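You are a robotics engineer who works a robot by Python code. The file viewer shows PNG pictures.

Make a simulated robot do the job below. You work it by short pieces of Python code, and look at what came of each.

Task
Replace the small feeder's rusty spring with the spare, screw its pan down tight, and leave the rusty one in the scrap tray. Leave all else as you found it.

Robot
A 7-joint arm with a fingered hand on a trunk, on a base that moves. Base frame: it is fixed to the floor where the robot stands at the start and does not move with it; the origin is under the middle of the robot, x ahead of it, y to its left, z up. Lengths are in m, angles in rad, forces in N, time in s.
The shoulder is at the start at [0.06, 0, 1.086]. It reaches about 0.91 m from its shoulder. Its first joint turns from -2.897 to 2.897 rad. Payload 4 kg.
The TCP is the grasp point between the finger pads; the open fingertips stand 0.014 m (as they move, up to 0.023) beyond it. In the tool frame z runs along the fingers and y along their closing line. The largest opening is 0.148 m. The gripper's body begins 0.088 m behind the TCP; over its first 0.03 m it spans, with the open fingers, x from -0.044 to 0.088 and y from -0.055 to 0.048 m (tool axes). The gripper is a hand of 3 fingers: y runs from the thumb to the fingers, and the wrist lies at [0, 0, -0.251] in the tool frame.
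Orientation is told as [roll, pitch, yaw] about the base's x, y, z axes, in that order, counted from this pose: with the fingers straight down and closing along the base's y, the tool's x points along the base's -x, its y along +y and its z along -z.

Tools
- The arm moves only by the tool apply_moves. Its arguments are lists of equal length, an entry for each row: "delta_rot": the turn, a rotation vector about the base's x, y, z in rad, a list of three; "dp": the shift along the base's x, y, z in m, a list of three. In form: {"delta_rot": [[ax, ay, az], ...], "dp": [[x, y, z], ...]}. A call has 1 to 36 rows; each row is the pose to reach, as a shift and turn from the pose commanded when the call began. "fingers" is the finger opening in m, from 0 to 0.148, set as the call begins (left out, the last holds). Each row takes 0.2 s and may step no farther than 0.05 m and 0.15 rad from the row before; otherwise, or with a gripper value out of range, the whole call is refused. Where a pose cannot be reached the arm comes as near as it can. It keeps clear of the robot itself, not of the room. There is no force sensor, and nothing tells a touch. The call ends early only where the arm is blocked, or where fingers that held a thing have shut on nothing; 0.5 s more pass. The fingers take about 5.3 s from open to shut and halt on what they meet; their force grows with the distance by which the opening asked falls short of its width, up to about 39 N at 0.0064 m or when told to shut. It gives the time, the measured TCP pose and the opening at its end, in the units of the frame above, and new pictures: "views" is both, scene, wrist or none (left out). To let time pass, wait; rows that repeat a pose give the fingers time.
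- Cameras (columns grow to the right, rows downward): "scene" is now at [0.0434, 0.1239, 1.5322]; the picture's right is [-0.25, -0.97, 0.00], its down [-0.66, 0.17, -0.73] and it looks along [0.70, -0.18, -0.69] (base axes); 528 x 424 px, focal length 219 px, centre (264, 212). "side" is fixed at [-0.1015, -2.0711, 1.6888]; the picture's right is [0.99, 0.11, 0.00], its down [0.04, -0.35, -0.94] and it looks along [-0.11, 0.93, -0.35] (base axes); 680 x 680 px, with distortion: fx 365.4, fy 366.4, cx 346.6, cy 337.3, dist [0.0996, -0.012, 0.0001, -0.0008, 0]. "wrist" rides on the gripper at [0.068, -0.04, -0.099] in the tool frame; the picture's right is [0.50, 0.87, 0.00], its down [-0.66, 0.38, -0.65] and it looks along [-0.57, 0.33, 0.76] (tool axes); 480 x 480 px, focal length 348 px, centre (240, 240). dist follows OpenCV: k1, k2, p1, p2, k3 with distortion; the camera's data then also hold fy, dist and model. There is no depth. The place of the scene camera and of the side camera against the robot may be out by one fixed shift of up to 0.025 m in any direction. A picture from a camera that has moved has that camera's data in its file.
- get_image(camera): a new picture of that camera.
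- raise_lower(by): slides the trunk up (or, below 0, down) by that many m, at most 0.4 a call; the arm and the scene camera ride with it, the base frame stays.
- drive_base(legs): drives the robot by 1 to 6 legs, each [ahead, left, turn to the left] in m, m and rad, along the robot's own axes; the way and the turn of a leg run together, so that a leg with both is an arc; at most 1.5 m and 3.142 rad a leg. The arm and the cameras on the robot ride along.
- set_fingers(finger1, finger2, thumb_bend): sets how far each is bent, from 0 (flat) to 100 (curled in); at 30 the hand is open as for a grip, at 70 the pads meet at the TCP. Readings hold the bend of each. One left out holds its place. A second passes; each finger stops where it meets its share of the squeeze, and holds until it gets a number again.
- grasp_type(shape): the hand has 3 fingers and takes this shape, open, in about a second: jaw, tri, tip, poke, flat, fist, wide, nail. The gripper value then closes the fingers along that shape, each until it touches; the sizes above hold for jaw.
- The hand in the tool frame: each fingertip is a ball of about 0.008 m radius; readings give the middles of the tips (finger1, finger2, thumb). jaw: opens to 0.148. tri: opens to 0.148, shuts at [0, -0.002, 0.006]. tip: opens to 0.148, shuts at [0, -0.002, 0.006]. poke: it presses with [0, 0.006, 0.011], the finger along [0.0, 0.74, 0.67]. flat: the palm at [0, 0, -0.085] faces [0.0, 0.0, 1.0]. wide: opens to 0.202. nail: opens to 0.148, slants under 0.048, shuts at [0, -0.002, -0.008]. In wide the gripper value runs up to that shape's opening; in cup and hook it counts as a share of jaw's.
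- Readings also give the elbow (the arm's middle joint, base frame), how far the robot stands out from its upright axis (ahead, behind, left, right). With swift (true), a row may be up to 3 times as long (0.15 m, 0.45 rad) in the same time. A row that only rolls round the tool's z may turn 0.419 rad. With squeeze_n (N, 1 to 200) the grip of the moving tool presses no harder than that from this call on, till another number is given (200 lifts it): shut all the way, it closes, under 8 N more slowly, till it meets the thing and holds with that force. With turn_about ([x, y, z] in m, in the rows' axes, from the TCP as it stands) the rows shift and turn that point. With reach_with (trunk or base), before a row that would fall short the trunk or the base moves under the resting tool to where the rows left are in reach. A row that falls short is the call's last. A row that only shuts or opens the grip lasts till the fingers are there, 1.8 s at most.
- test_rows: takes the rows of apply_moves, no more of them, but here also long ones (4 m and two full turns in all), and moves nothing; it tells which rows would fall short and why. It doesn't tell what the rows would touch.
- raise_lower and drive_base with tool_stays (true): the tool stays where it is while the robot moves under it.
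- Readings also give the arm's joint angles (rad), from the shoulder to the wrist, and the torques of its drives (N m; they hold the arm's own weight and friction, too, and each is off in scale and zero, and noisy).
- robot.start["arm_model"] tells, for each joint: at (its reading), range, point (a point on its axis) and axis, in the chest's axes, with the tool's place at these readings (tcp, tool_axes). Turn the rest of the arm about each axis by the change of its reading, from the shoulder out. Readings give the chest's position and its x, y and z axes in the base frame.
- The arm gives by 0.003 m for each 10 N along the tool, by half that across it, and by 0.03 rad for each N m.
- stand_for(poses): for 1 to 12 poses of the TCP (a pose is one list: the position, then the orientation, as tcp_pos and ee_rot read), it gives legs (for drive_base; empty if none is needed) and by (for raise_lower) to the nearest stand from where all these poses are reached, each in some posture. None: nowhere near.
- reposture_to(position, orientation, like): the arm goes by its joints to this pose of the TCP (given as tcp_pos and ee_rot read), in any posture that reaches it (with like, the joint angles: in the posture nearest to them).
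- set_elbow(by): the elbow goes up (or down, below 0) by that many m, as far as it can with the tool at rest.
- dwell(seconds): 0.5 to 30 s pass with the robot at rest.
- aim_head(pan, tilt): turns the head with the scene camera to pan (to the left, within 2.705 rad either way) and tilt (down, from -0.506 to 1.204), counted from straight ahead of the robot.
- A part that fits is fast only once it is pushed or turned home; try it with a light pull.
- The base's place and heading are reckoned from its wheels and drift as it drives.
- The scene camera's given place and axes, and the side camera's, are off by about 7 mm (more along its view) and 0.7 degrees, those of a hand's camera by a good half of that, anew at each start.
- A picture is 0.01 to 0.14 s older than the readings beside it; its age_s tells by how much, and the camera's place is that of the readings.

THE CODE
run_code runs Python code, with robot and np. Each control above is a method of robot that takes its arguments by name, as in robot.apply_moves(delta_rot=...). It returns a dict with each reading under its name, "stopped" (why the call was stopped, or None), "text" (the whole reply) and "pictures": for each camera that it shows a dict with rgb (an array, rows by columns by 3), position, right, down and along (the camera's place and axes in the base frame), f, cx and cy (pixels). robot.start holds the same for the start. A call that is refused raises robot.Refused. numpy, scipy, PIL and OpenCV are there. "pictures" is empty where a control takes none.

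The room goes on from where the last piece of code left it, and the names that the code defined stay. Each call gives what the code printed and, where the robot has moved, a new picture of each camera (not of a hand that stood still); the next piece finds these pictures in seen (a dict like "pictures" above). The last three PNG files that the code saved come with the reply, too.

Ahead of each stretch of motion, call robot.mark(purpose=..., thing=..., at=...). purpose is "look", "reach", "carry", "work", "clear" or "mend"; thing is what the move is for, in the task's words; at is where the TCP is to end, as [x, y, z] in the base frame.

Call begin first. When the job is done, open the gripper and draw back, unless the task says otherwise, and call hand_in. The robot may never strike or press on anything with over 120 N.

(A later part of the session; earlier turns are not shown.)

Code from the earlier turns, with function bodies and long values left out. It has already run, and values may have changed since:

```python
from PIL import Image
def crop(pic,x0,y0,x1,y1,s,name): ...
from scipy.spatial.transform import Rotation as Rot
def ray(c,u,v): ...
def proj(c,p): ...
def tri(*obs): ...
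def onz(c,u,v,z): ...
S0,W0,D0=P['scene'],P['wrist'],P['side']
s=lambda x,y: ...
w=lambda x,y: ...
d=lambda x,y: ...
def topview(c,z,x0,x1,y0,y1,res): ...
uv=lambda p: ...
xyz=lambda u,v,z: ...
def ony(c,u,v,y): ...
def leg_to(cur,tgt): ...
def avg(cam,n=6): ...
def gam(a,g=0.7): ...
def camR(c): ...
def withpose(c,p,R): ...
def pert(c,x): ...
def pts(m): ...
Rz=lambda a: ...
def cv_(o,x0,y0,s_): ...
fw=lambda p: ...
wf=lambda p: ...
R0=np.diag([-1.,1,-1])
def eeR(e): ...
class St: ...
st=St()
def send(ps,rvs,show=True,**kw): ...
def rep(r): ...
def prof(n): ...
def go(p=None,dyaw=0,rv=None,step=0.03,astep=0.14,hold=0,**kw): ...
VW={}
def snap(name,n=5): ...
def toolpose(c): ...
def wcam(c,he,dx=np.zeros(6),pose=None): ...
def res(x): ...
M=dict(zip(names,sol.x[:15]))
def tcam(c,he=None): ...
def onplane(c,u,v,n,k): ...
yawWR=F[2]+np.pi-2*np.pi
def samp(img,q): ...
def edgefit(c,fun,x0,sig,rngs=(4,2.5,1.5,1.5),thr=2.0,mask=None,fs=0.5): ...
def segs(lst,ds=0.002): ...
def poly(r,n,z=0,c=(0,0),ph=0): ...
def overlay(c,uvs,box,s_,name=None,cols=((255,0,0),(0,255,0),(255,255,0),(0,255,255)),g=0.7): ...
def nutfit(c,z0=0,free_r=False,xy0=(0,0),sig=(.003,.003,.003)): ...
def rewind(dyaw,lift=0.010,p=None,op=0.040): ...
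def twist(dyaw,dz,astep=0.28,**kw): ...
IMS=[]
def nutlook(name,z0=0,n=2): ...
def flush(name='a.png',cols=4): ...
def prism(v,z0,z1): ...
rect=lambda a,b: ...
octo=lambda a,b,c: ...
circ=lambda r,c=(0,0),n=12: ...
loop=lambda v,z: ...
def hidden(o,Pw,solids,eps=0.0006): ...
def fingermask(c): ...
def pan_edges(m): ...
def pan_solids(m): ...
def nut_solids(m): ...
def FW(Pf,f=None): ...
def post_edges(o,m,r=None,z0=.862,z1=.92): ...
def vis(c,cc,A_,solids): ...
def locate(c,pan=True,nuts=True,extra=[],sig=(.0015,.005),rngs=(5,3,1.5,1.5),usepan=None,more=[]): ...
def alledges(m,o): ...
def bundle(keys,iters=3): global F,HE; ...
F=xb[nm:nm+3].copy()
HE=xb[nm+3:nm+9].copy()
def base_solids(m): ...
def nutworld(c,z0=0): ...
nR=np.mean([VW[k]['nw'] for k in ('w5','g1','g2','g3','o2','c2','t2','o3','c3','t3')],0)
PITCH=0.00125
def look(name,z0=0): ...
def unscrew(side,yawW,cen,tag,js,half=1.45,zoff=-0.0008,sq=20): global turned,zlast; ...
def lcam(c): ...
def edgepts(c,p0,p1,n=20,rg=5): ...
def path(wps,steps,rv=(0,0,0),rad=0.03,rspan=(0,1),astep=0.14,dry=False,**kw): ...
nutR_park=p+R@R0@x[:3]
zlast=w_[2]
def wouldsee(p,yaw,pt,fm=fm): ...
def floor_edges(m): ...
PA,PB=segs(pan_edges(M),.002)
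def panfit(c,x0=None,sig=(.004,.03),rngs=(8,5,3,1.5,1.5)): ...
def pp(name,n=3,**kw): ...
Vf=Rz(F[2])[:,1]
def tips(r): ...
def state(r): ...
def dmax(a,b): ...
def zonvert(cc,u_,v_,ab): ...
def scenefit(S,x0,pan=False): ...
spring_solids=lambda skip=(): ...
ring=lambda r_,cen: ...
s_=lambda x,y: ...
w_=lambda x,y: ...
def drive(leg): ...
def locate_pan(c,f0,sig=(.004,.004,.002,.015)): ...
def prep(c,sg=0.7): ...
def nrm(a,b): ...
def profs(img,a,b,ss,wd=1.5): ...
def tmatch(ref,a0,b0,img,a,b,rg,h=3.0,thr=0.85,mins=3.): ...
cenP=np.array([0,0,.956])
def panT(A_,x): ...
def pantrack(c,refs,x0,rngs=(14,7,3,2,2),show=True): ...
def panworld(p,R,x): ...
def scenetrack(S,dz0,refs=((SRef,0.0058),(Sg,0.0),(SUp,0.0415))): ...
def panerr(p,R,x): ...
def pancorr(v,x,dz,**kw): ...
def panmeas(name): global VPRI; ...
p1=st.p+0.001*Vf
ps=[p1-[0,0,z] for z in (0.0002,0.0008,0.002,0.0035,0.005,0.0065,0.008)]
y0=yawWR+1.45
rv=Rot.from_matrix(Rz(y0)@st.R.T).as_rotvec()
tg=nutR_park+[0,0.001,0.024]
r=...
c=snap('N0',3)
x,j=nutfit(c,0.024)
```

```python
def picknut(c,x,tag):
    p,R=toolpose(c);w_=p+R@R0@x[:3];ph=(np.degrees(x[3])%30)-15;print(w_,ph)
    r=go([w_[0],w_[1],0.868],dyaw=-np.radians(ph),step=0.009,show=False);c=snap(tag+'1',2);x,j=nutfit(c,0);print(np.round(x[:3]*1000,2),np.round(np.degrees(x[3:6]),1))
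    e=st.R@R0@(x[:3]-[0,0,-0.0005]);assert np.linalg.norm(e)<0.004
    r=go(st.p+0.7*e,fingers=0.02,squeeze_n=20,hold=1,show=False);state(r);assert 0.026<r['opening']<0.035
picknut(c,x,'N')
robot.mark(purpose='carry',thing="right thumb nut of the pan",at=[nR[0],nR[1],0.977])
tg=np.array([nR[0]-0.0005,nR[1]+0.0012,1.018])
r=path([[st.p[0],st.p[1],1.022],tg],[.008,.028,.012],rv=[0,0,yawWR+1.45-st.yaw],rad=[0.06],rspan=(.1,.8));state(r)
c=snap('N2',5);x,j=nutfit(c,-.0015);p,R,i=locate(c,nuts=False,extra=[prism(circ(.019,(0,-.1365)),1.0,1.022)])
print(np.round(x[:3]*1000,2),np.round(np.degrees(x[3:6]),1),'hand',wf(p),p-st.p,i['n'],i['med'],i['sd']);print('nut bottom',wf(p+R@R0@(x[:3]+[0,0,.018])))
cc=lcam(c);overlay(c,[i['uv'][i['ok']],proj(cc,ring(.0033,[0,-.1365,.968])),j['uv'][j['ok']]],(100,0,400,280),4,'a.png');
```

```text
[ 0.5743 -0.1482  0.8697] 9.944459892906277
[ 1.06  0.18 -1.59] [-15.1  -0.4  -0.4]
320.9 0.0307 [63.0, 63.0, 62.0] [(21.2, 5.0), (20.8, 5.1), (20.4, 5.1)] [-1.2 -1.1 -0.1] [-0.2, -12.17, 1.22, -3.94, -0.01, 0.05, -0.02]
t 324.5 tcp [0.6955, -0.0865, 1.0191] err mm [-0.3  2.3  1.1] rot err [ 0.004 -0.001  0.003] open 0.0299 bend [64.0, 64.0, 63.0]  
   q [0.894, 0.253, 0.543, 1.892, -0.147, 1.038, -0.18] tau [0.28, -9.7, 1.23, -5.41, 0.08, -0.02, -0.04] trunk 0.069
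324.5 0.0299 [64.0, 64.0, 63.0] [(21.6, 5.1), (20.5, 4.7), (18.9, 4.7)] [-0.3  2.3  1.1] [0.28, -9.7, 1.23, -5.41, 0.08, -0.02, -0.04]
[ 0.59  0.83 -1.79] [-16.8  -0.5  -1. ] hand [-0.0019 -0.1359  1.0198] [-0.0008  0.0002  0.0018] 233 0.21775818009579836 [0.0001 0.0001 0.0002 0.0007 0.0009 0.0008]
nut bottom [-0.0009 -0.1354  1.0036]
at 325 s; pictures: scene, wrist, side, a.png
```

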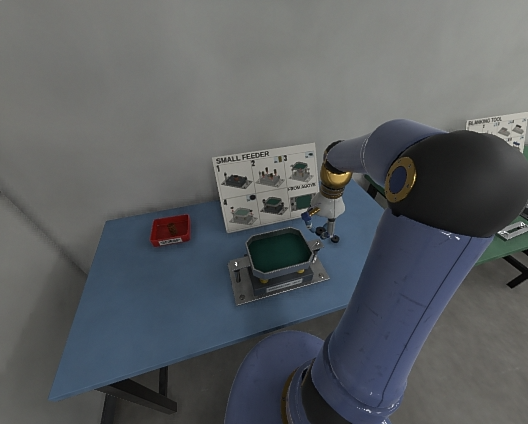

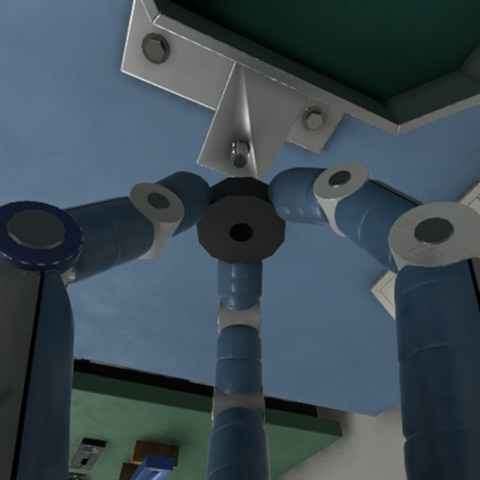

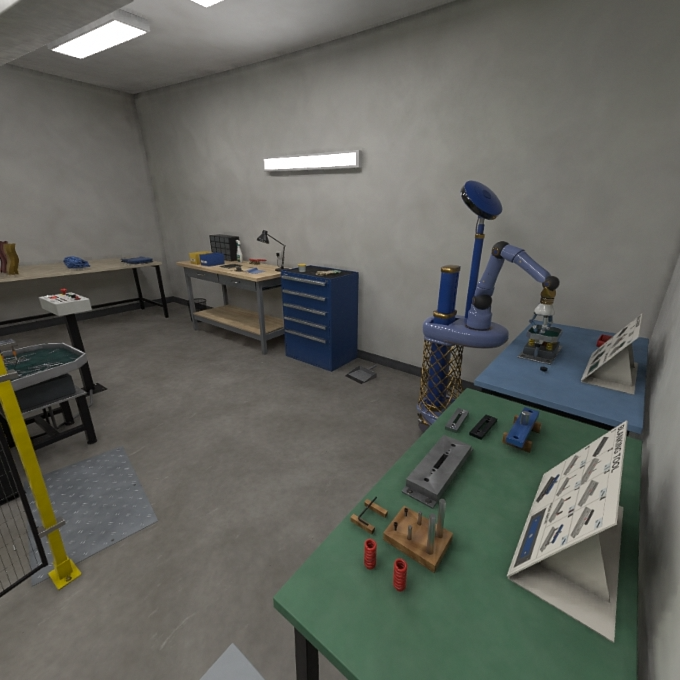

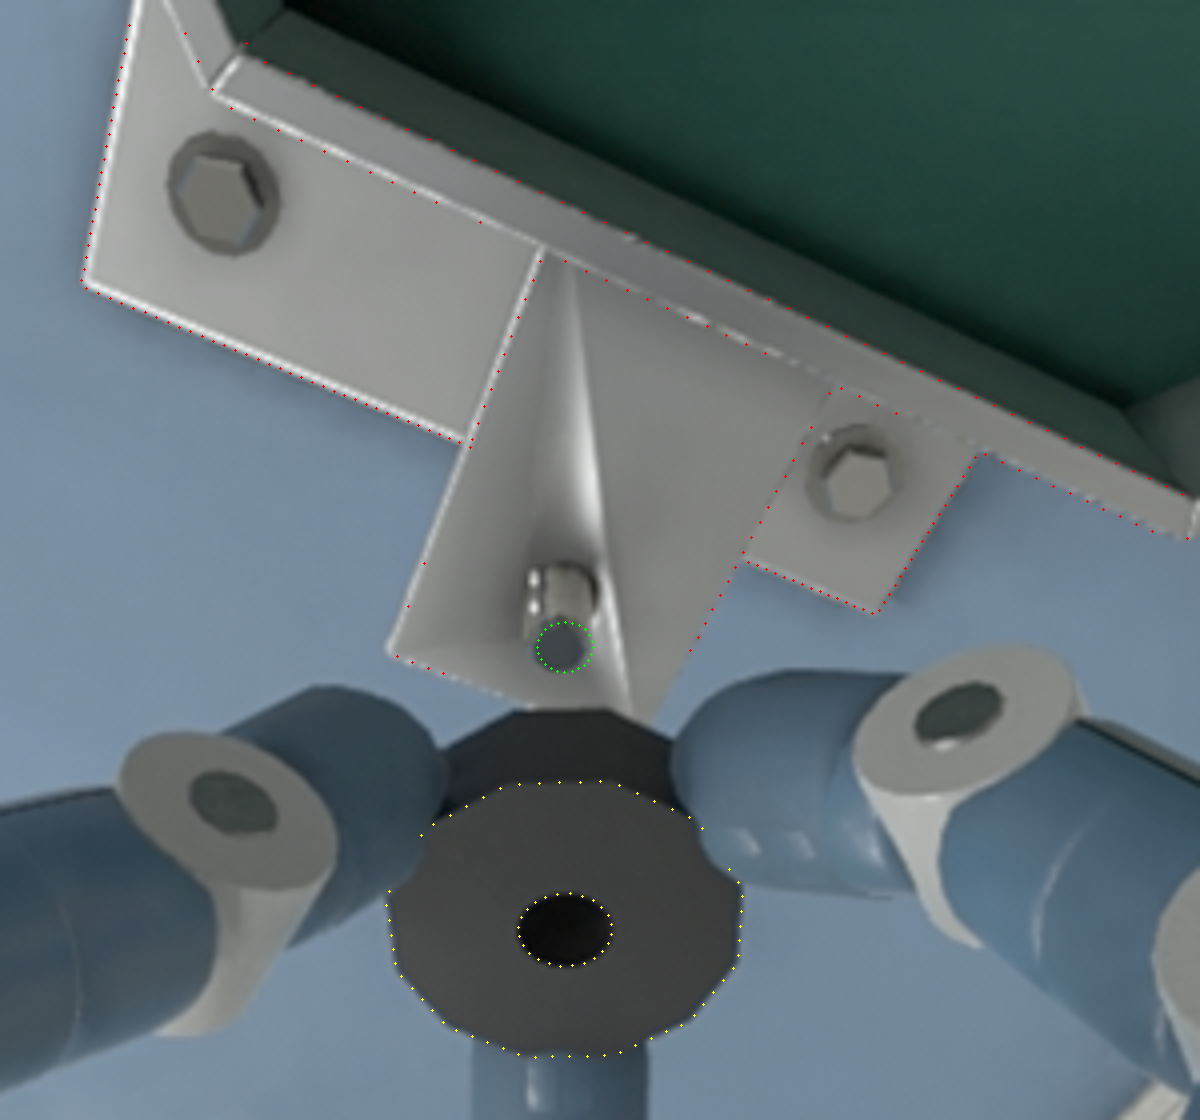

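```python
stud=onz(cc,100+560/4,645/4,0.968);print(wf(stud))
def nutbottom(name):
    c=snap(name,3);x,j=nutfit(c,-.0015);p,R,i=locate(c,sig=(.0025,.005));c['nut']=x;b=p+R@R0@(x[:3]+[0,0,.018])
    print(name,'tool',np.round(x[:3]*1000,2),np.round(np.degrees(x[3:6]),1),'bottom-stud',np.round(Rz(-F[2])@(b-stud)*1000,2),'arm',np.round((p-st.p)*1000,1),i['n'],round(i['med'],2),'tau',st.r['joint torques'])
    IMS.append(overlay(c,[i['uv'][i['ok']],j['uv'][j['ok']]],(80,0,400,290),2));return b
b=p+R@R0@(x[:3]+[0,0,.018])
r=go(st.p+stud+[0,0,0.003]-b,step=0.009,show=False);b=nutbottom('N3')
e=stud-b;e[2]=0;assert np.linalg.norm(e)<0.0025
h=b[2]-0.9605
p1=st.p+0.8*e;zs=[0.0005]+list(np.linspace(0.002,h+0.0005,6))
r=send([p1-[0,0,z] for z in zs],[[0,0,0]]*len(zs));b=nutbottom('N4');flush()
```

```text
[-0.0007 -0.1364  0.968 ]
N3 tool [ 0.22  0.91 -1.7 ] [14.4 -0.1 -0.1] bottom-stud [ 0.75 -0.75  1.79] arm [-0.4 -0.5  0.7] 190 0.21 tau [0.04, -9.45, 0.97, -4.94, -0.12, -0.31, -0.03]
t 327.4 tcp [0.6943, -0.088, 0.9767] err mm [-0.9  1.   1.1] rot err [ 0.006 -0.002  0.005] open 0.029 bend [64.0, 64.0, 63.0]  
   q [0.867, 0.319, 0.517, 1.951, -0.19, 0.922, -0.147] tau [-0.27, -10.53, 0.75, -5.45, -0.23, -0.53, 0.01] trunk 0.069
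N4 tool [ 0.59  0.44 -1.72] [14.8 -0.7 -0.9] bottom-stud [-0.2   0.37 -7.35] arm [-0.2 -0.5  1.3] 157 0.21 tau [-0.27, -10.53, 0.75, -5.45, -0.23, -0.53, 0.01]
at 327 s; pictures: scene, wrist, side, a.png
```

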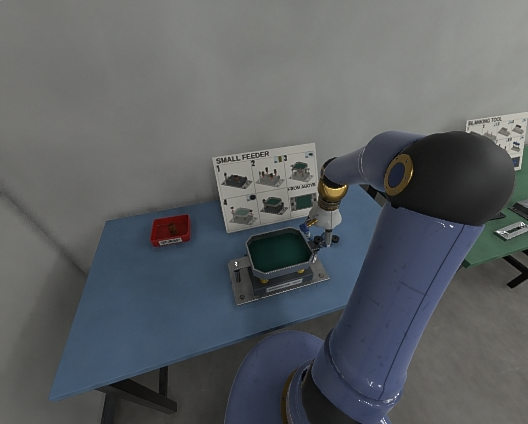

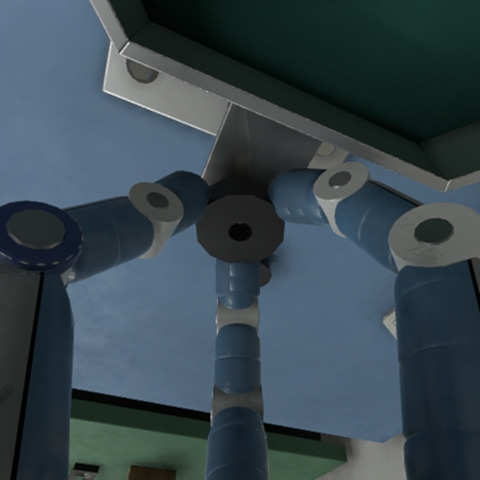

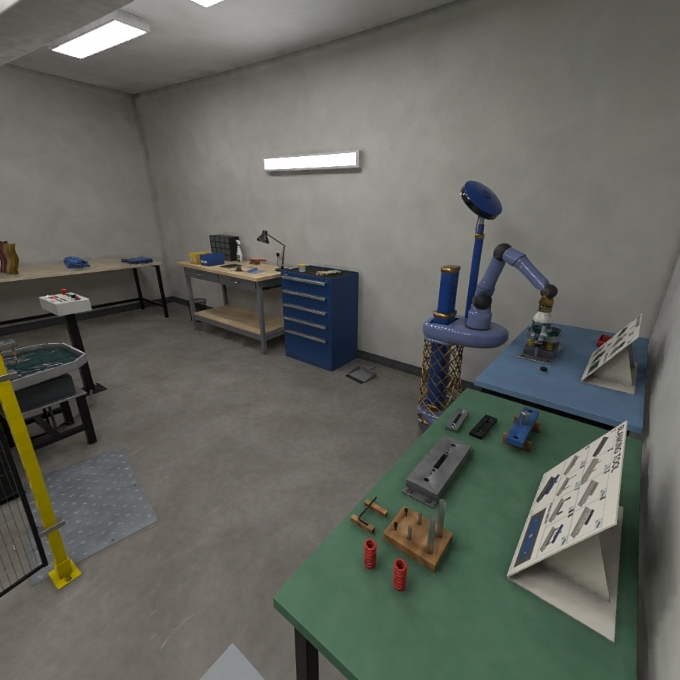

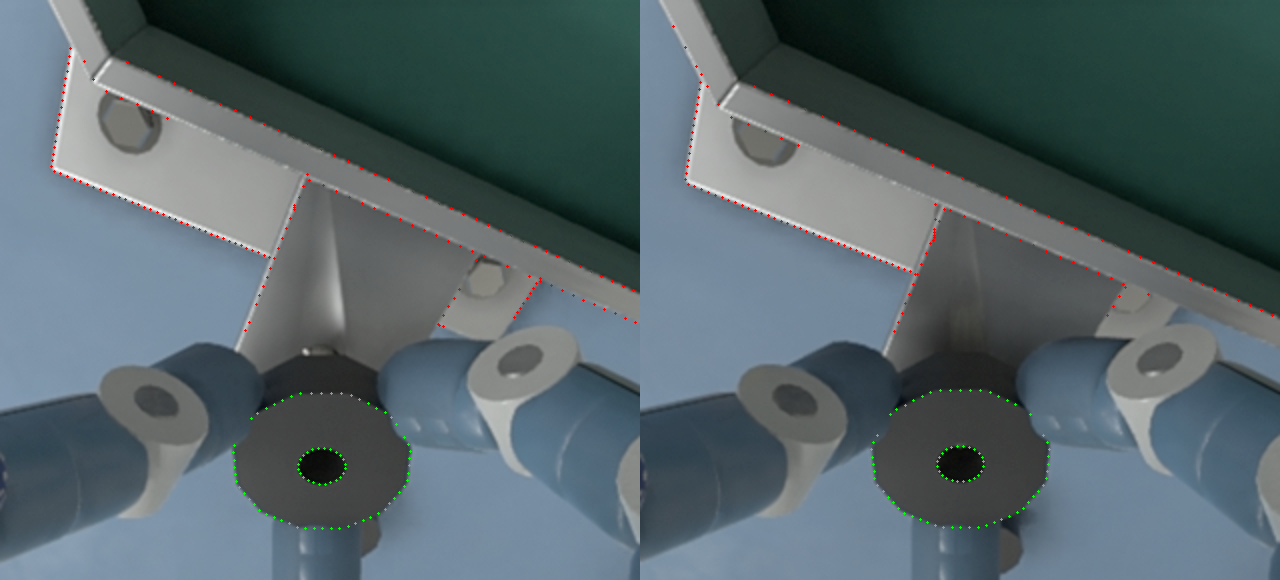

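```python
robot.mark(purpose='work',thing="right thumb nut of the pan",at=[st.p[0],st.p[1],0.972])
def firststroke(x,dy=-2.9):
    offv=st.R@R0@[x[0],x[1],0];n=int(np.ceil(abs(dy)/.145));f=np.arange(1,n+1)/n
    return send([st.p+offv-Rz(dy*a)@offv-[0,0,0.0010*min(1,a*5)+PITCH*abs(dy)/6.283*a] for a in f],[[0,0,dy*a] for a in f]),offv
x=VW['N4']['nut'];cenR=st.p+st.R@R0@[x[0],x[1],0]
firststroke(x);w_=look('Rs1');turned=2.9
def screw(yawW,cen,tag,js,sq=20):
    global turned,zlast
    for j in js:
        if zlast-M['nz']<0.0009 or abs(st.r['joint torques'][6])>0.15: print('near the seat');break
        rewind(yawW+1.45-st.yaw,p=[cen[0],cen[1],zlast-0.0008],lift=max(0.004,0.984-zlast)); w0=look(f'{tag}r{j}')
        if np.linalg.norm(VW[f'{tag}r{j}']['nut'][:3]-[0,0,-.0008])>0.0025: print('off');break
        r=go(fingers=0.02,squeeze_n=sq,show=False); assert 0.026<r['opening']<0.035
        twist(-2.9,-PITCH*2.9/6.283-0.0006,show=False);turned+=2.9; w_=look(f'{tag}s{j}');print('   turns %.2f'%(turned/6.283));zlast=w_[2]
zlast=w_[2];screw(yawWR,cenR,'R',(2,3));flush()
```

```text
t 331.8 tcp [0.6961, -0.0871, 0.9757] err mm [-0.4  1.4  1.7] rot err [-0.005 -0.001  0.001] open 0.0294 bend [64.0, 64.0, 63.0]  
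   q [0.415, 0.281, -0.005, 1.96, 0.0, 0.895, 2.59] tau [-0.31, -9.42, -0.44, -3.44, -0.15, 0.52, 0.02] trunk 0.069
Rs1 nut rise 5.15 xy [   0.3 -136.8] ang 21.2 tool [ 0.67  0.44 -2.38] [-15.2  -0.6  -0.2] arm err [ 0.5 -1.7  2.2] op 0.0294 tau [-0.31, -9.42, -0.44, -3.44, -0.15, 0.52, 0.02]
Rr2 nut rise 4.88 xy [  -1.1 -135.9] ang 20.8 tool [ 0.72  0.87 -0.65] [ 1.  -0.4 -0.1] arm err [-1.4 -0.2 -0.1] op 0.0382 tau [-0.08, -9.92, 1.24, -5.31, 0.01, 0.16, 0.03]
Rs2 nut rise 4.37 xy [   0.2 -136.6] ang 4.1 tool [ 0.64  0.92 -1.32] [ 1.7 -0.7 -0.3] arm err [ 1.6 -1.3 -0.1] op 0.0268 tau [1.34, -11.68, -2.24, -5.49, -0.9, 0.4, 0.05]
   turns 0.92
Rr3 nut rise 4.20 xy [  -1.1 -135.9] ang 3.2 tool [0.74 0.49 0.14] [18.6 -0.4 -0.4] arm err [-1.1 -0.5  0.8] op 0.0419 tau [-0.36, -10.85, 0.9, -5.25, 0.01, 0.09, 0.04]
Rs3 nut rise 3.79 xy [   0.2 -136.7] ang 19.0 tool [ 0.47  0.03 -0.53] [-13.2  -0.2  -0.4] arm err [ 0.7 -1.1  0.9] op 0.0322 tau [0.97, -11.6, -1.08, -6.11, -0.27, -0.07, 0.03]
   turns 1.38
at 347 s; pictures: scene, wrist, side, a.png
```

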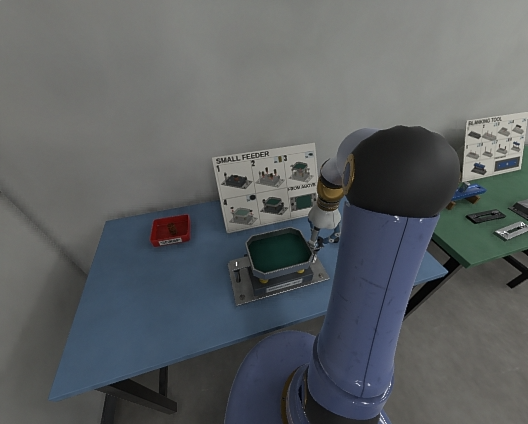

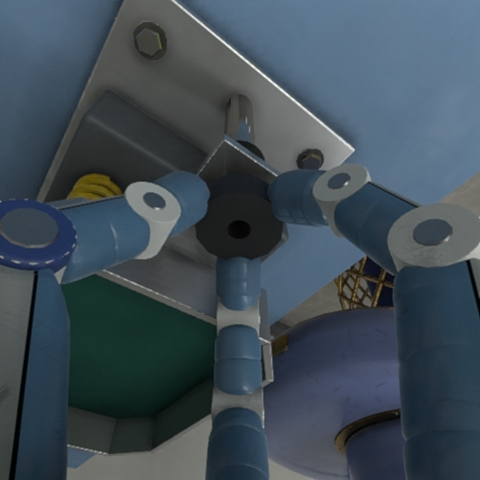

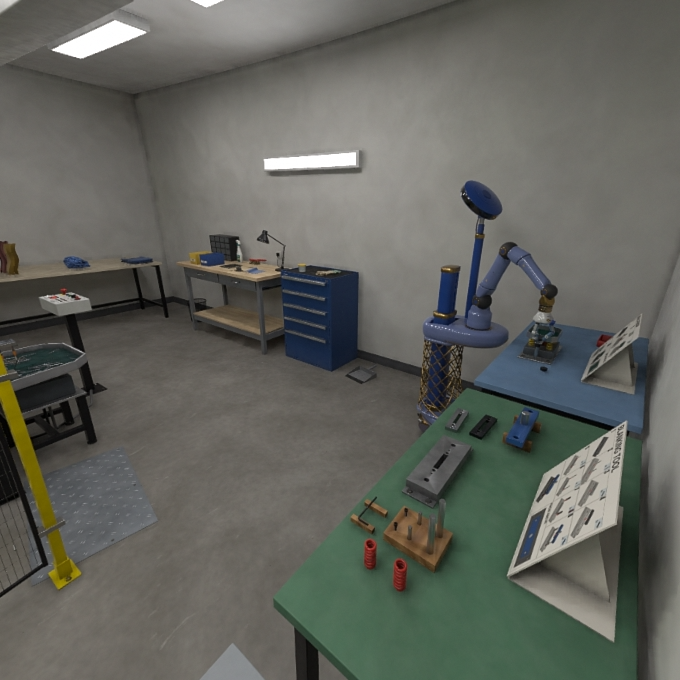

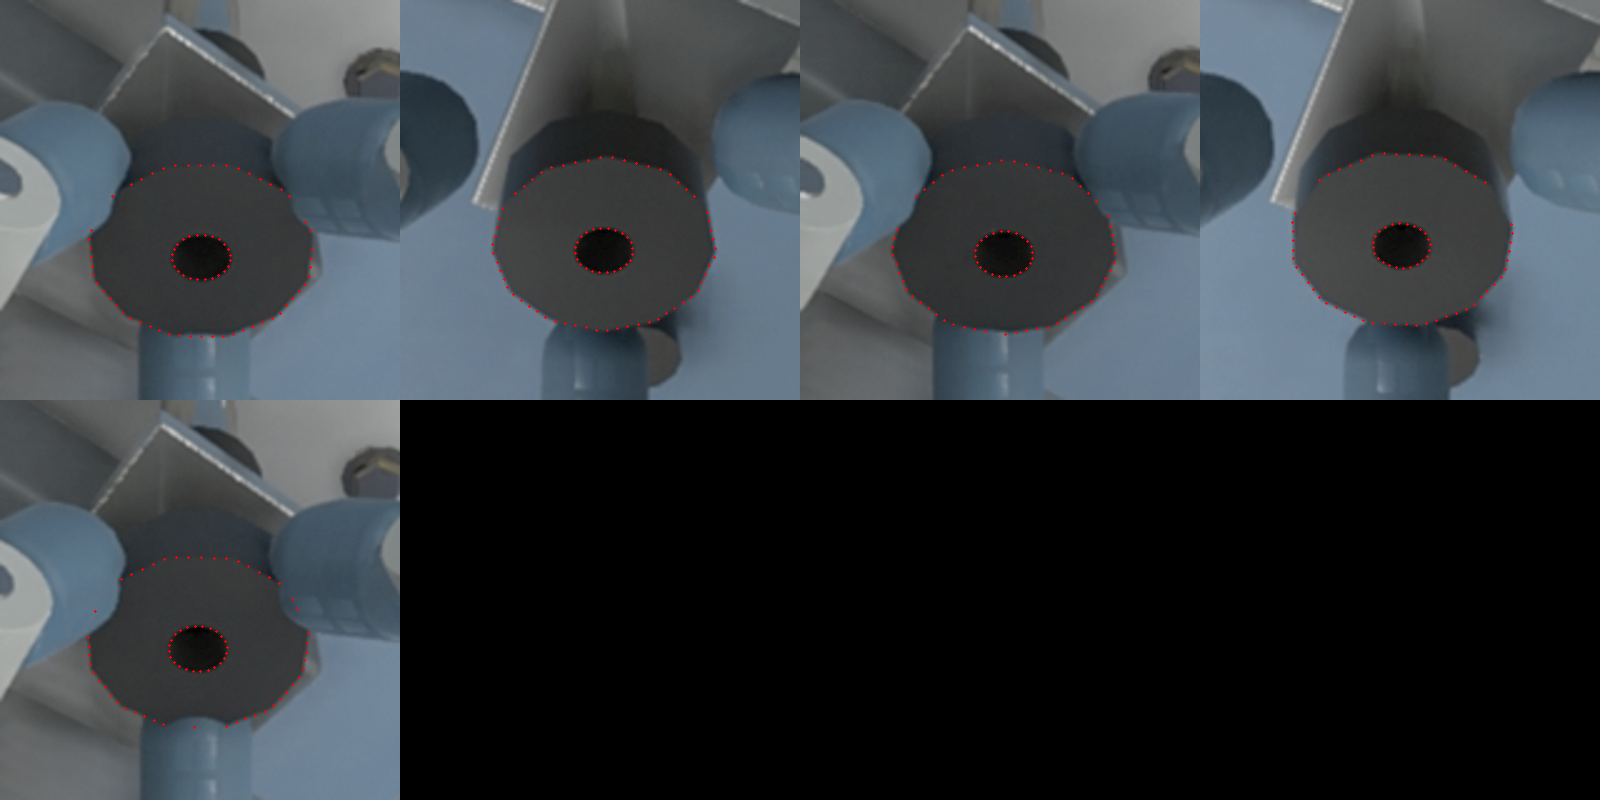

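```python
screw(yawWR,cenR,'R',(4,5,6,7,8));flush()
```

```text
Rr4 nut rise 3.70 xy [  -1.1 -135.9] ang 18.6 tool [ 0.24 -0.52  0.17] [ 3.2 -0.5 -0.2] arm err [ 0.  -0.8  0.9] op 0.0399 tau [-0.42, -10.4, 0.96, -4.99, 0.01, 0.03, 0.03]
Rs4 nut rise 3.14 xy [   0.2 -136.5] ang 0.1 tool [ 0.21  0.13 -0.31] [ 5.4 -0.3 -0.5] arm err [ 0.8 -1.3  1. ] op 0.0261 tau [-0.3, -12.4, -0.21, -5.87, -0.08, -0.17, 0.03]
   turns 1.85
Rr5 nut rise 3.09 xy [  -1.1 -135.9] ang 30.0 tool [ 1.16 -0.05 -1.19] [-8.1 -0.3 -0.5] arm err [-0.9 -1.2 -0.4] op 0.0409 tau [-0.3, -10.07, 1.29, -4.6, 0.19, 0.04, -0.07]
Rs5 nut rise 2.54 xy [   0.2 -136.5] ang 15.7 tool [ 0.42 -0.09 -1.39] [-10.2  -0.2  -0.5] arm err [ 0.6 -1.  -0. ] op 0.0274 tau [0.96, -13.25, -0.94, -6.73, -0.51, -0.11, -0.02]
   turns 2.31
Rr6 nut rise 2.77 xy [  -0.9 -136.2] ang 14.8 tool [ 0.53  0.12 -0.17] [ 7.1 -0.5 -0.4] arm err [-0.6 -0.9  0.9] op 0.0406 tau [-0.57, -10.66, 1.62, -4.34, 0.24, 0.15, -0.04]
Rs6 nut rise 1.76 xy [  -0.3 -136.7] ang 27.7 tool [ 0.2  -0.02 -1.26] [ 8.1 -0.4 -0.3] arm err [ 0.1 -1.1 -0.1] op 0.0284 tau [0.34, -10.35, -0.44, -4.73, -0.1, 0.28, 0.06]
   turns 2.77
Rr7 nut rise 1.95 xy [  -0.7 -136.3] ang 27.3 tool [-0.06 -1.11 -1.61] [-5.2 -0.4 -0.5] arm err [ 0.8 -1.4 -0.6] op 0.041 tau [-0.59, -10.59, 1.54, -4.14, 0.25, 0.27, -0.04]
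Rs7 nut rise 1.11 xy [  -0.2 -136.6] ang 15.3 tool [-0.3  -0.26 -1.73] [20.3 -0.4 -0.5] arm err [-0.2 -1.4 -0.4] op 0.027 tau [-1.84, -12.43, 0.69, -5.34, 0.65, -0.02, 0.04]
   turns 3.23
Rr8 nut rise 2.30 xy [  -0.2 -135.9] ang 15.8 tool [ 0.64 -0.99 -0.85] [ 6.1 -0.6 -0.2] arm err [ 0.9 -1.7  1.1] op 0.0391 tau [-0.35, -10.22, 1.26, -4.55, 0.14, 0.13, -0.04]
Rs8 nut rise 0.09 xy [  -0. -137.] ang 27.0 tool [ 0.17  0.01 -1.64] [-21.5  -0.1  -0.2] arm err [ 0.2 -1.6 -0.7] op 0.0274 tau [-1.07, -12.58, -0.17, -7.79, 0.16, -0.9, 0.03]
   turns 3.69
at 389 s; pictures: scene, wrist, side, a.png
```

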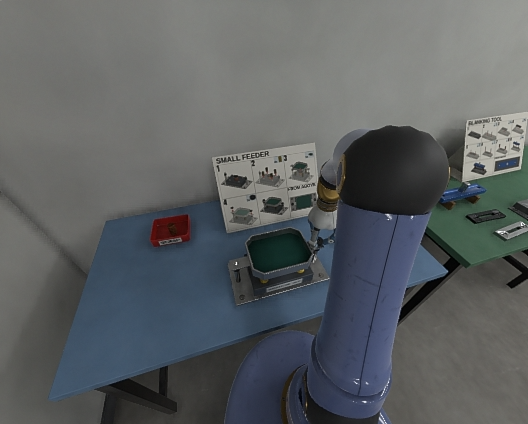

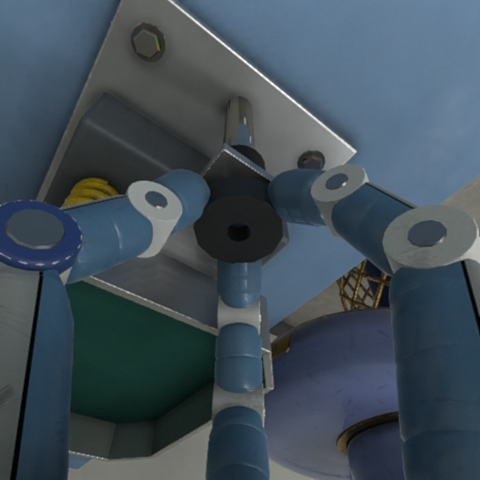

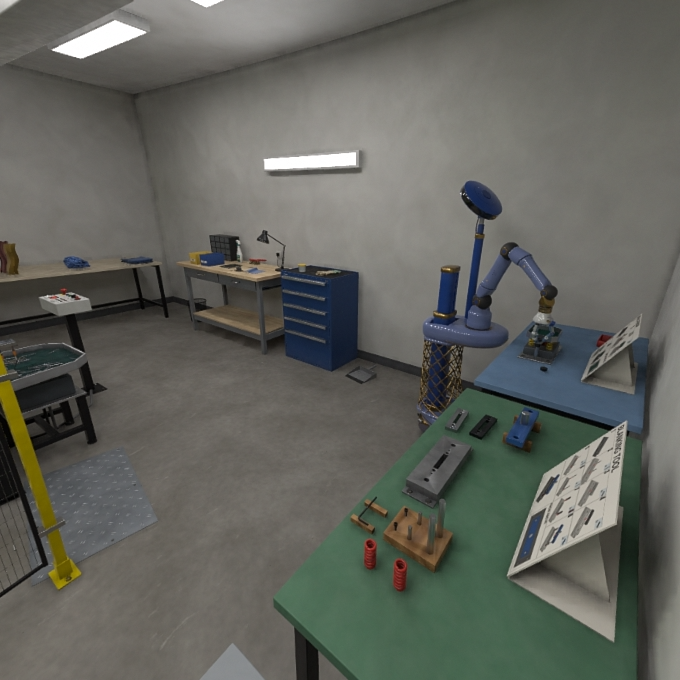

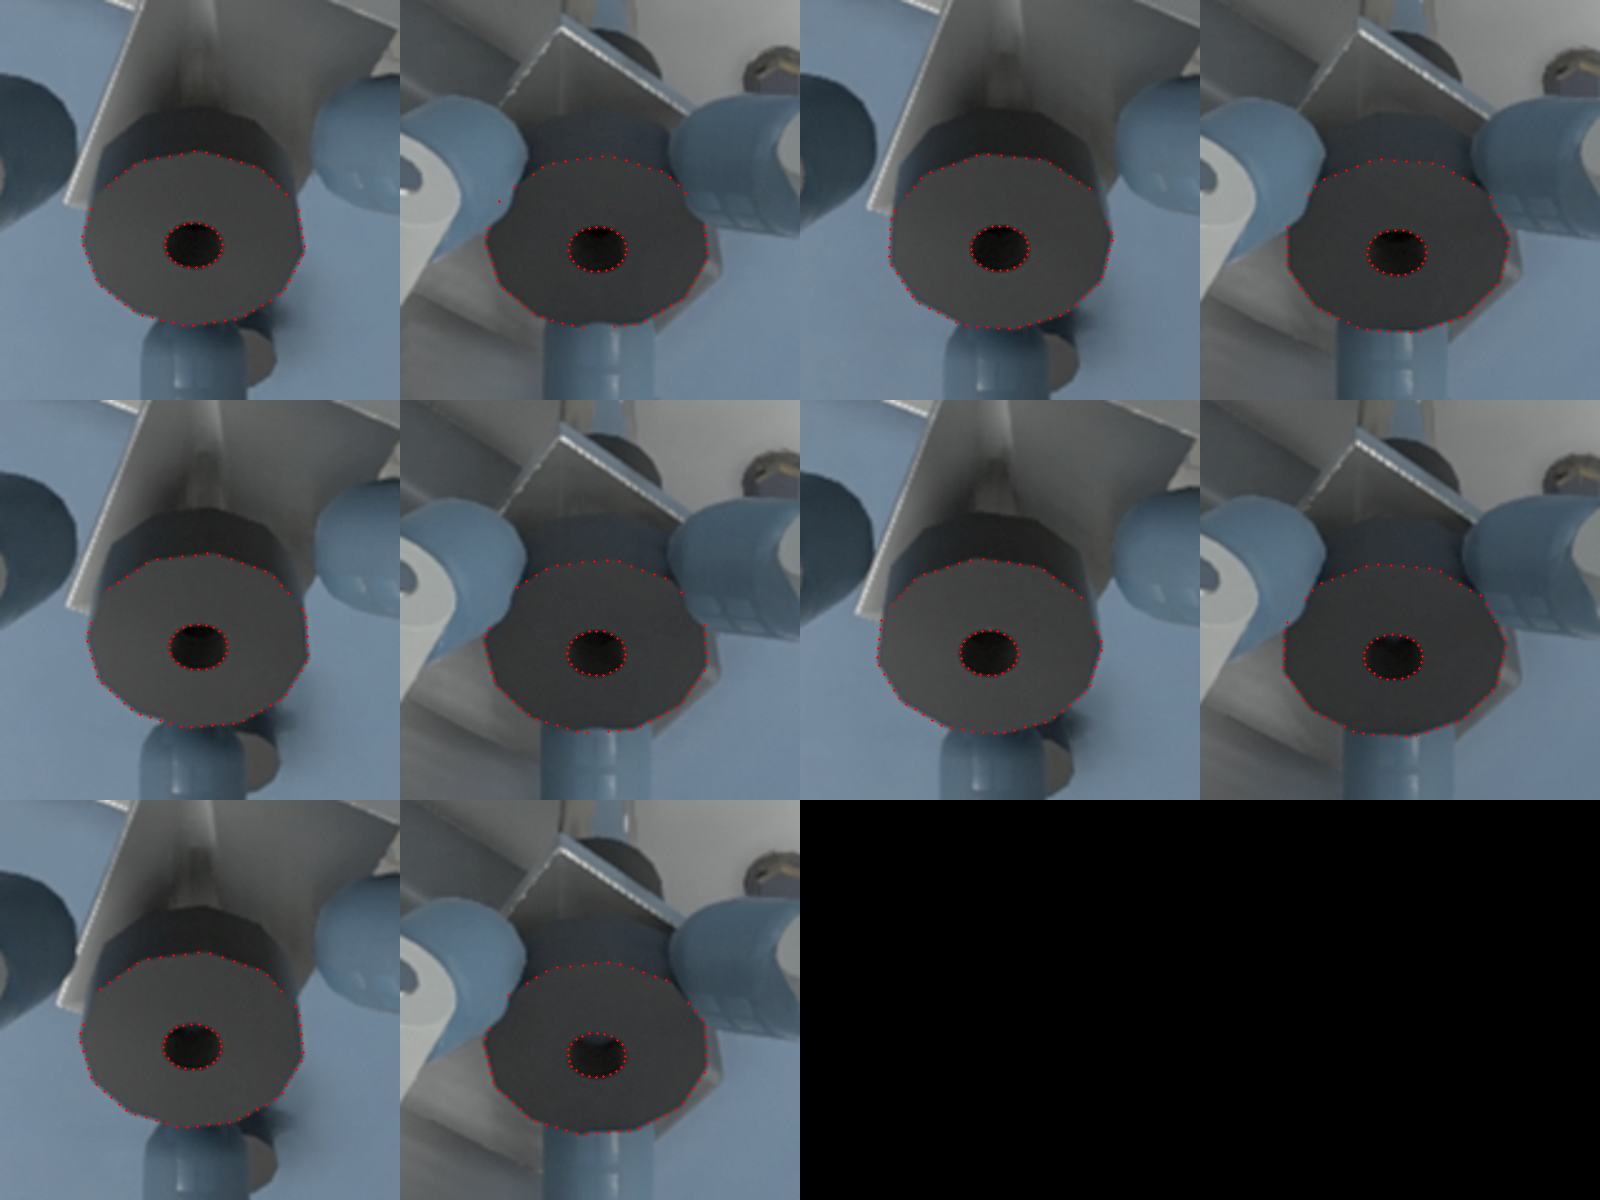

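```python
def panpose(c,sb=-1):
    pose=toolpose(c);cc=wcam(c,HE,c['dx'],pose);sol=base_solids(M)+pan_solids(M)+nut_solids(M)
    A_,B_=segs(loop(rect(M['pa'],M['pb']),M['pz'])+post_edges(wf(cc['position']),M),.002);ok=vis(c,cc,A_,sol);A_,B_=FW(A_[ok]),FW(B_[ok])
    ok=vis(c,cc,PA,sol);A2,B2=PA[ok],PB[ok]
    Tp=lambda P_,v:FW((P_-cenP)@Rot.from_rotvec(v[3:]).as_matrix().T+cenP+v[:3])
    def fun(x):
        cc=wcam(c,HE,x[:6],pose);return proj(cc,np.r_[A_,Tp(A2,x[6:])]),proj(cc,np.r_[B_,Tp(B2,x[6:])])
    x,i=edgefit(c,fun,np.r_[c['dx'],np.zeros(6)],[.001]*3+[.003]*3+[.0015]*3+[.01]*3,rngs=(4,3,1.5,1.5))
    ear=wf(Tp(np.array([[0,sb*.1365,.956]]),x[6:])[0]);p=pose[0]+x[:3];R=Rot.from_rotvec(x[3:6]).as_matrix()@pose[1];nt=wf(p+R@R0@c['nut'][:3])
    return x[6:],ear,nt,i
for k in ('w5','o2','o4','o6','Rs2','Rs4','Rs5','Rs6','Rs7','Rs8','t4','t6','Rr3','Rr5','Rr6','Rr7','Rr8'):
    v,ear,nt,i=panpose(VW[k]);print(k,np.round(v*1000,1),'ear',np.round(ear*1000,1),'nut',np.round(nt*1000,1),round(i['med'],2))
Image.fromarray(np.hstack([overlay(VW[k],[],(0,0,400,480),1.6) for k in ('o4','Rs5','Rs8')])).save('a.png')
Image.fromarray(np.hstack([overlay(VW[k],[],(170,85,310,225),4.5,g=.55) for k in ('o4','Rs5','Rs8')])).save('b.png')
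S=avg('scene',6);D3=avg('side',8)
Image.fromarray(np.hstack([overlay(D0,[],(515,310,575,370),12),overlay(D3,[],(515,310,575,370),12)])).save('c.png')
```

```text
w5 [-0.  -0.  -0.3 -2.8  4.2  0.9] ear [   0.1 -136.5  956.1] nut [  -0.  -136.5  973.4] 0.18
o2 [ 0.1 -0.1  0.  -1.9  1.8  0.1] ear [   0.1 -136.6  956.3] nut [  -0.1 -136.5  974.2] 0.12
o4 [-0.2 -0.2 -0.  -2.9  3.6  1.7] ear [   0.1 -136.7  956.4] nut [   0.  -136.5  975.3] 0.2
o6 [-0.  -0.1 -0.1 -2.2  2.2  0.9] ear [   0.1 -136.6  956.2] nut [   0.1 -136.5  976.3] 0.19
Rs2 [ 0.4 -0.4 -0.2 -3.2  6.1  3. ] ear [   0.8 -136.9  956.3] nut [   0.2 -136.6  977.8] 0.2
Rs4 [ 0.5 -0.5 -0.2 -4.1  9.7  2.7] ear [   0.8 -136.9  956.4] nut [   0.1 -136.5  976.4] 0.2
Rs5 [ 0.3 -0.4  0.  -3.3  2.6  3.9] ear [   0.9 -136.9  956.5] nut [   0.2 -136.5  976. ] 0.19
Rs6 [ 0.2 -0.1 -0.2 -3.2  3.   2.4] ear [   0.5 -136.6  956.2] nut [   0.  -136.6  975.2] 0.19
Rs7 [ 0.  -0.3 -0.2 -2.3  0.2  2.1] ear [   0.3 -136.8  956.1] nut [  -0.2 -136.6  974.4] 0.18
Rs8 [-0.   0.4 -0.1  1.1  0.3 -0.5] ear [  -0.1 -136.1  955.8] nut [   0.  -137.   973.6] 0.2
t4 [-0.3  0.2  0.4  7.3 -9.4  2.5] ear [   0.1 -136.3  955.4] nut [  -0.1 -136.4  975.6] 0.21
t6 [-0.1  0.2  0.5  4.8 -8.2  2.2] ear [   0.2 -136.3  955.9] nut [  -0.1 -136.1  977.4] 0.26
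Rr3 [ -0.4  -0.   -0.1   6.  -14.1   5.5] ear [   0.4 -136.5  955.1] nut [  -1.  -135.9  977.5] 0.21
Rr5 [ -0.4  -0.1  -0.4  -2.  -11.6   5.3] ear [   0.3 -136.6  955.9] nut [  -0.9 -135.9  976.7] 0.2
Rr6 [ -0.5   0.    0.1  -0.9 -10.8   4.3] ear [   0.1 -136.5  956.3] nut [  -0.8 -136.2  976.1] 0.21
Rr7 [ -0.5   0.3   0.6   5.4 -13.    5.1] ear [   0.2 -136.2  955.9] nut [  -0.6 -136.1  975.7] 0.25
Rr8 [ -0.4   1.2   0.9   3.9 -11.6   3. ] ear [   0.  -135.3  956.3] nut [  -0.2 -135.9  975.5] 0.21
at 389 s; pictures: a.png, b.png, c.png
```

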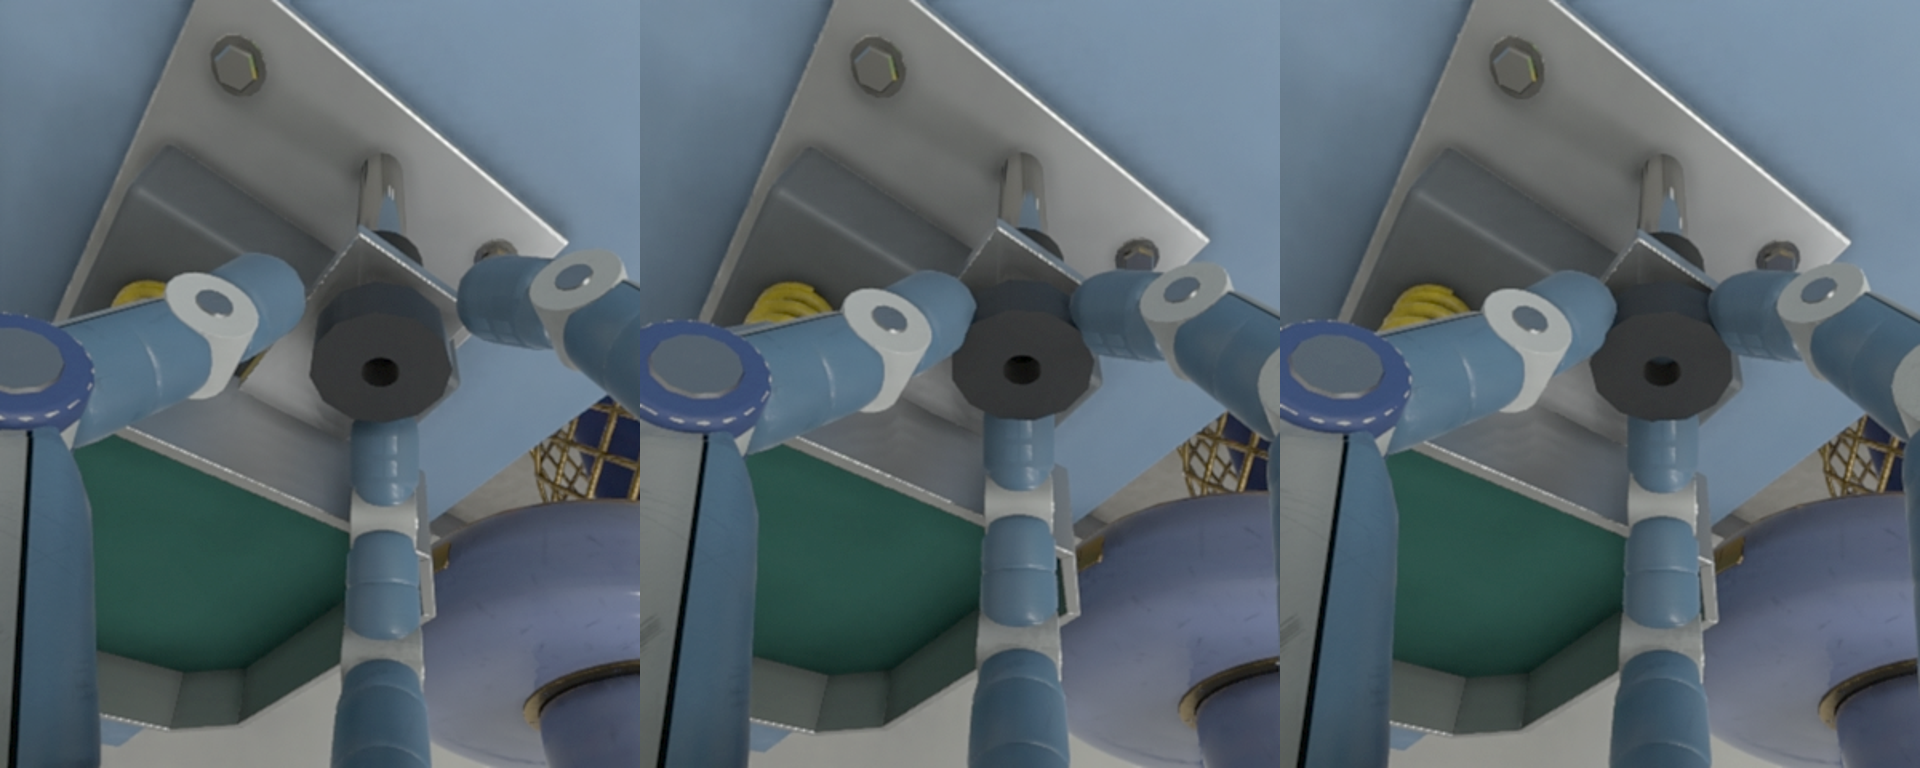

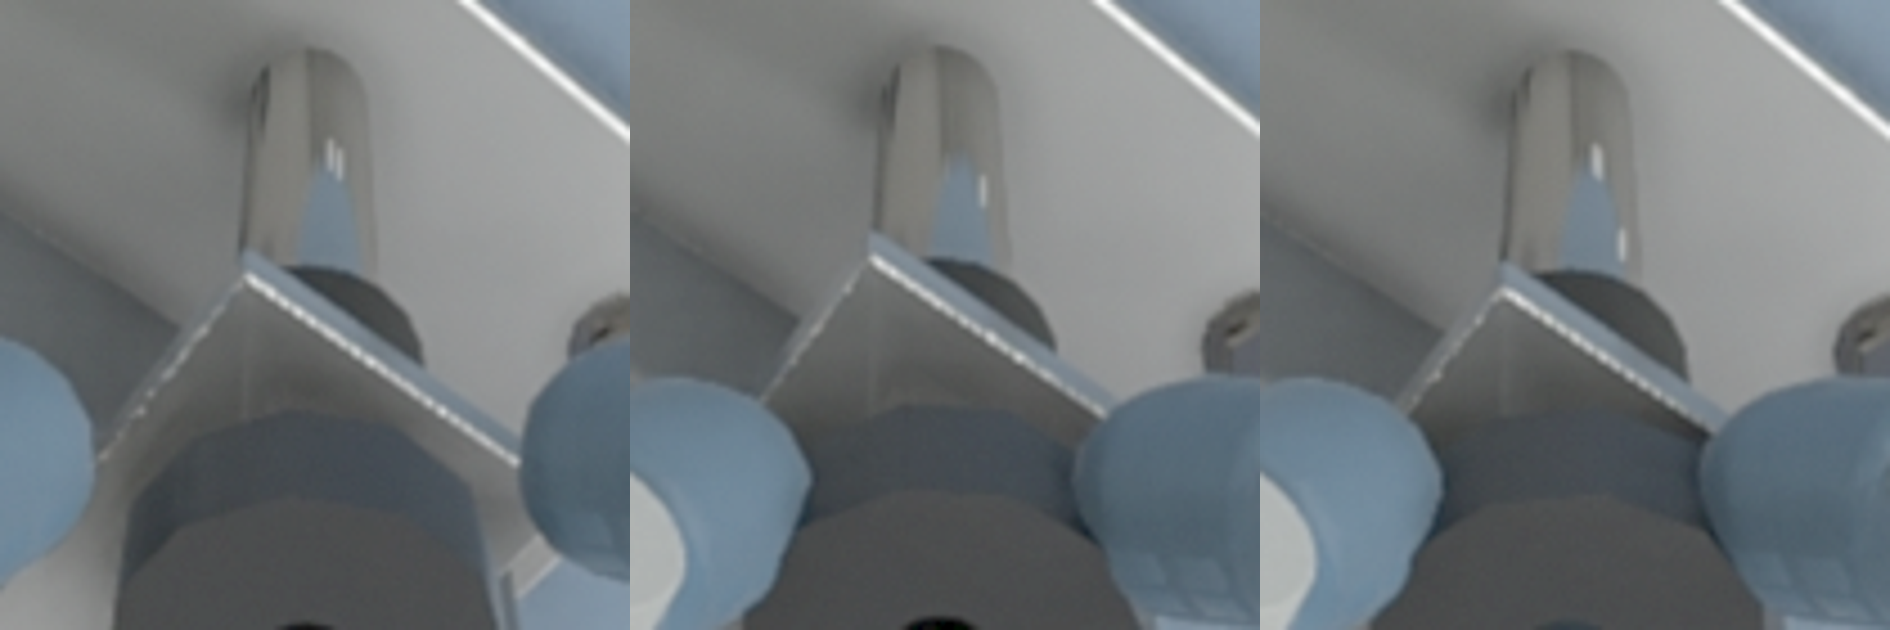

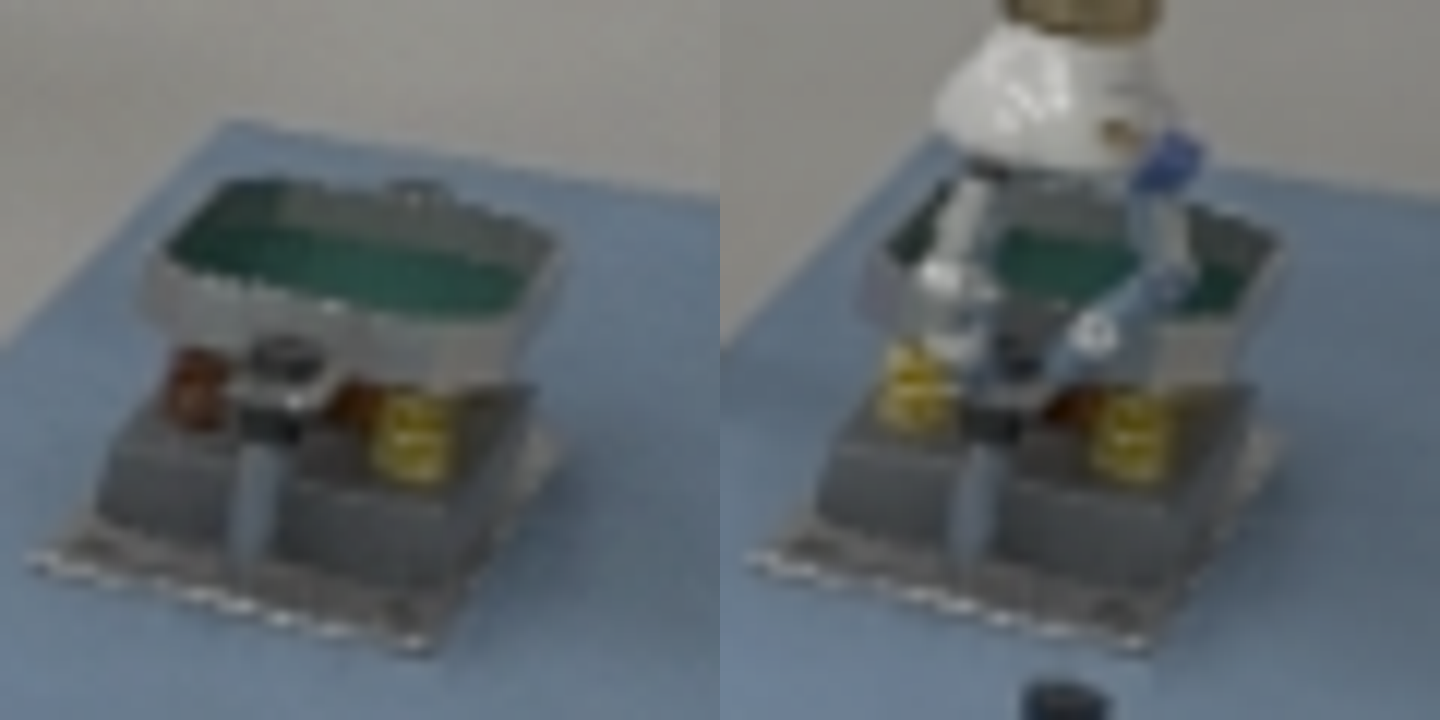

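```python
def flatyaw(c,want):
    """a yaw near `want` at which the fingers meet the nut's flats"""
    d=(np.degrees(want)-(c['nang']+15)+15)%30-15;return want-np.radians(d)
def tighten(yawW,cen,tag,last,steps):
    global turned
    y=flatyaw(VW[last],yawW+1.2)
    rewind(y-st.yaw,p=[cen[0],cen[1],M['nz']+0.0003],lift=0.011);look(tag+'r')
    r=go(fingers=0.02,squeeze_n=30,show=False); assert 0.026<r['opening']<0.035
    for n_,a in enumerate(steps):
        r=twist(-a,-PITCH*a/6.283-(0.0004 if n_==0 else 0),astep=0.2,show=False);turned+=a;look(f'{tag}{n_}')
        print('   turns %.2f'%(turned/6.283),'yaw err %.3f'%Rot.from_matrix(eeR(r['ee_rot'])@st.R.T).as_rotvec()[2],'left %.2f'%(st.yaw-yawW+1.45))
        if abs(r['joint torques'][6])>0.13: return True
    return False
print(tighten(yawWR,cenR,'Rf','Rs8',[1.2,0.7,0.7]));flush()
```

```text
Rfr nut rise 1.29 xy [  -0.  -136.6] ang 27.4 tool [-0.05  0.76 -0.35] [-15.7  -0.4  -0.3] arm err [-0.1 -0.8  0.6] op 0.0414 tau [0.09, -11.2, 0.89, -4.86, 0.05, -0.02, -0.01]
Traceback (most recent call last):
  File "code75", line 15, in <module>
    print(tighten(yawWR,cenR,'Rf','Rs8',[1.2,0.7,0.7]));flush()
          ~~~~~~~^^^^^^^^^^^^^^^^^^^^^^^^^^^^^^^^^^^^^
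  File "code75", line 9, in tighten
    r=go(fingers=0.02,squeeze_n=30,show=False); assert 0.026<r['opening']<0.035
                                                       ^^^^^^^^^^^^^^^^^^^^^^^^
AssertionError
at 394 s; pictures: scene, wrist, side
```

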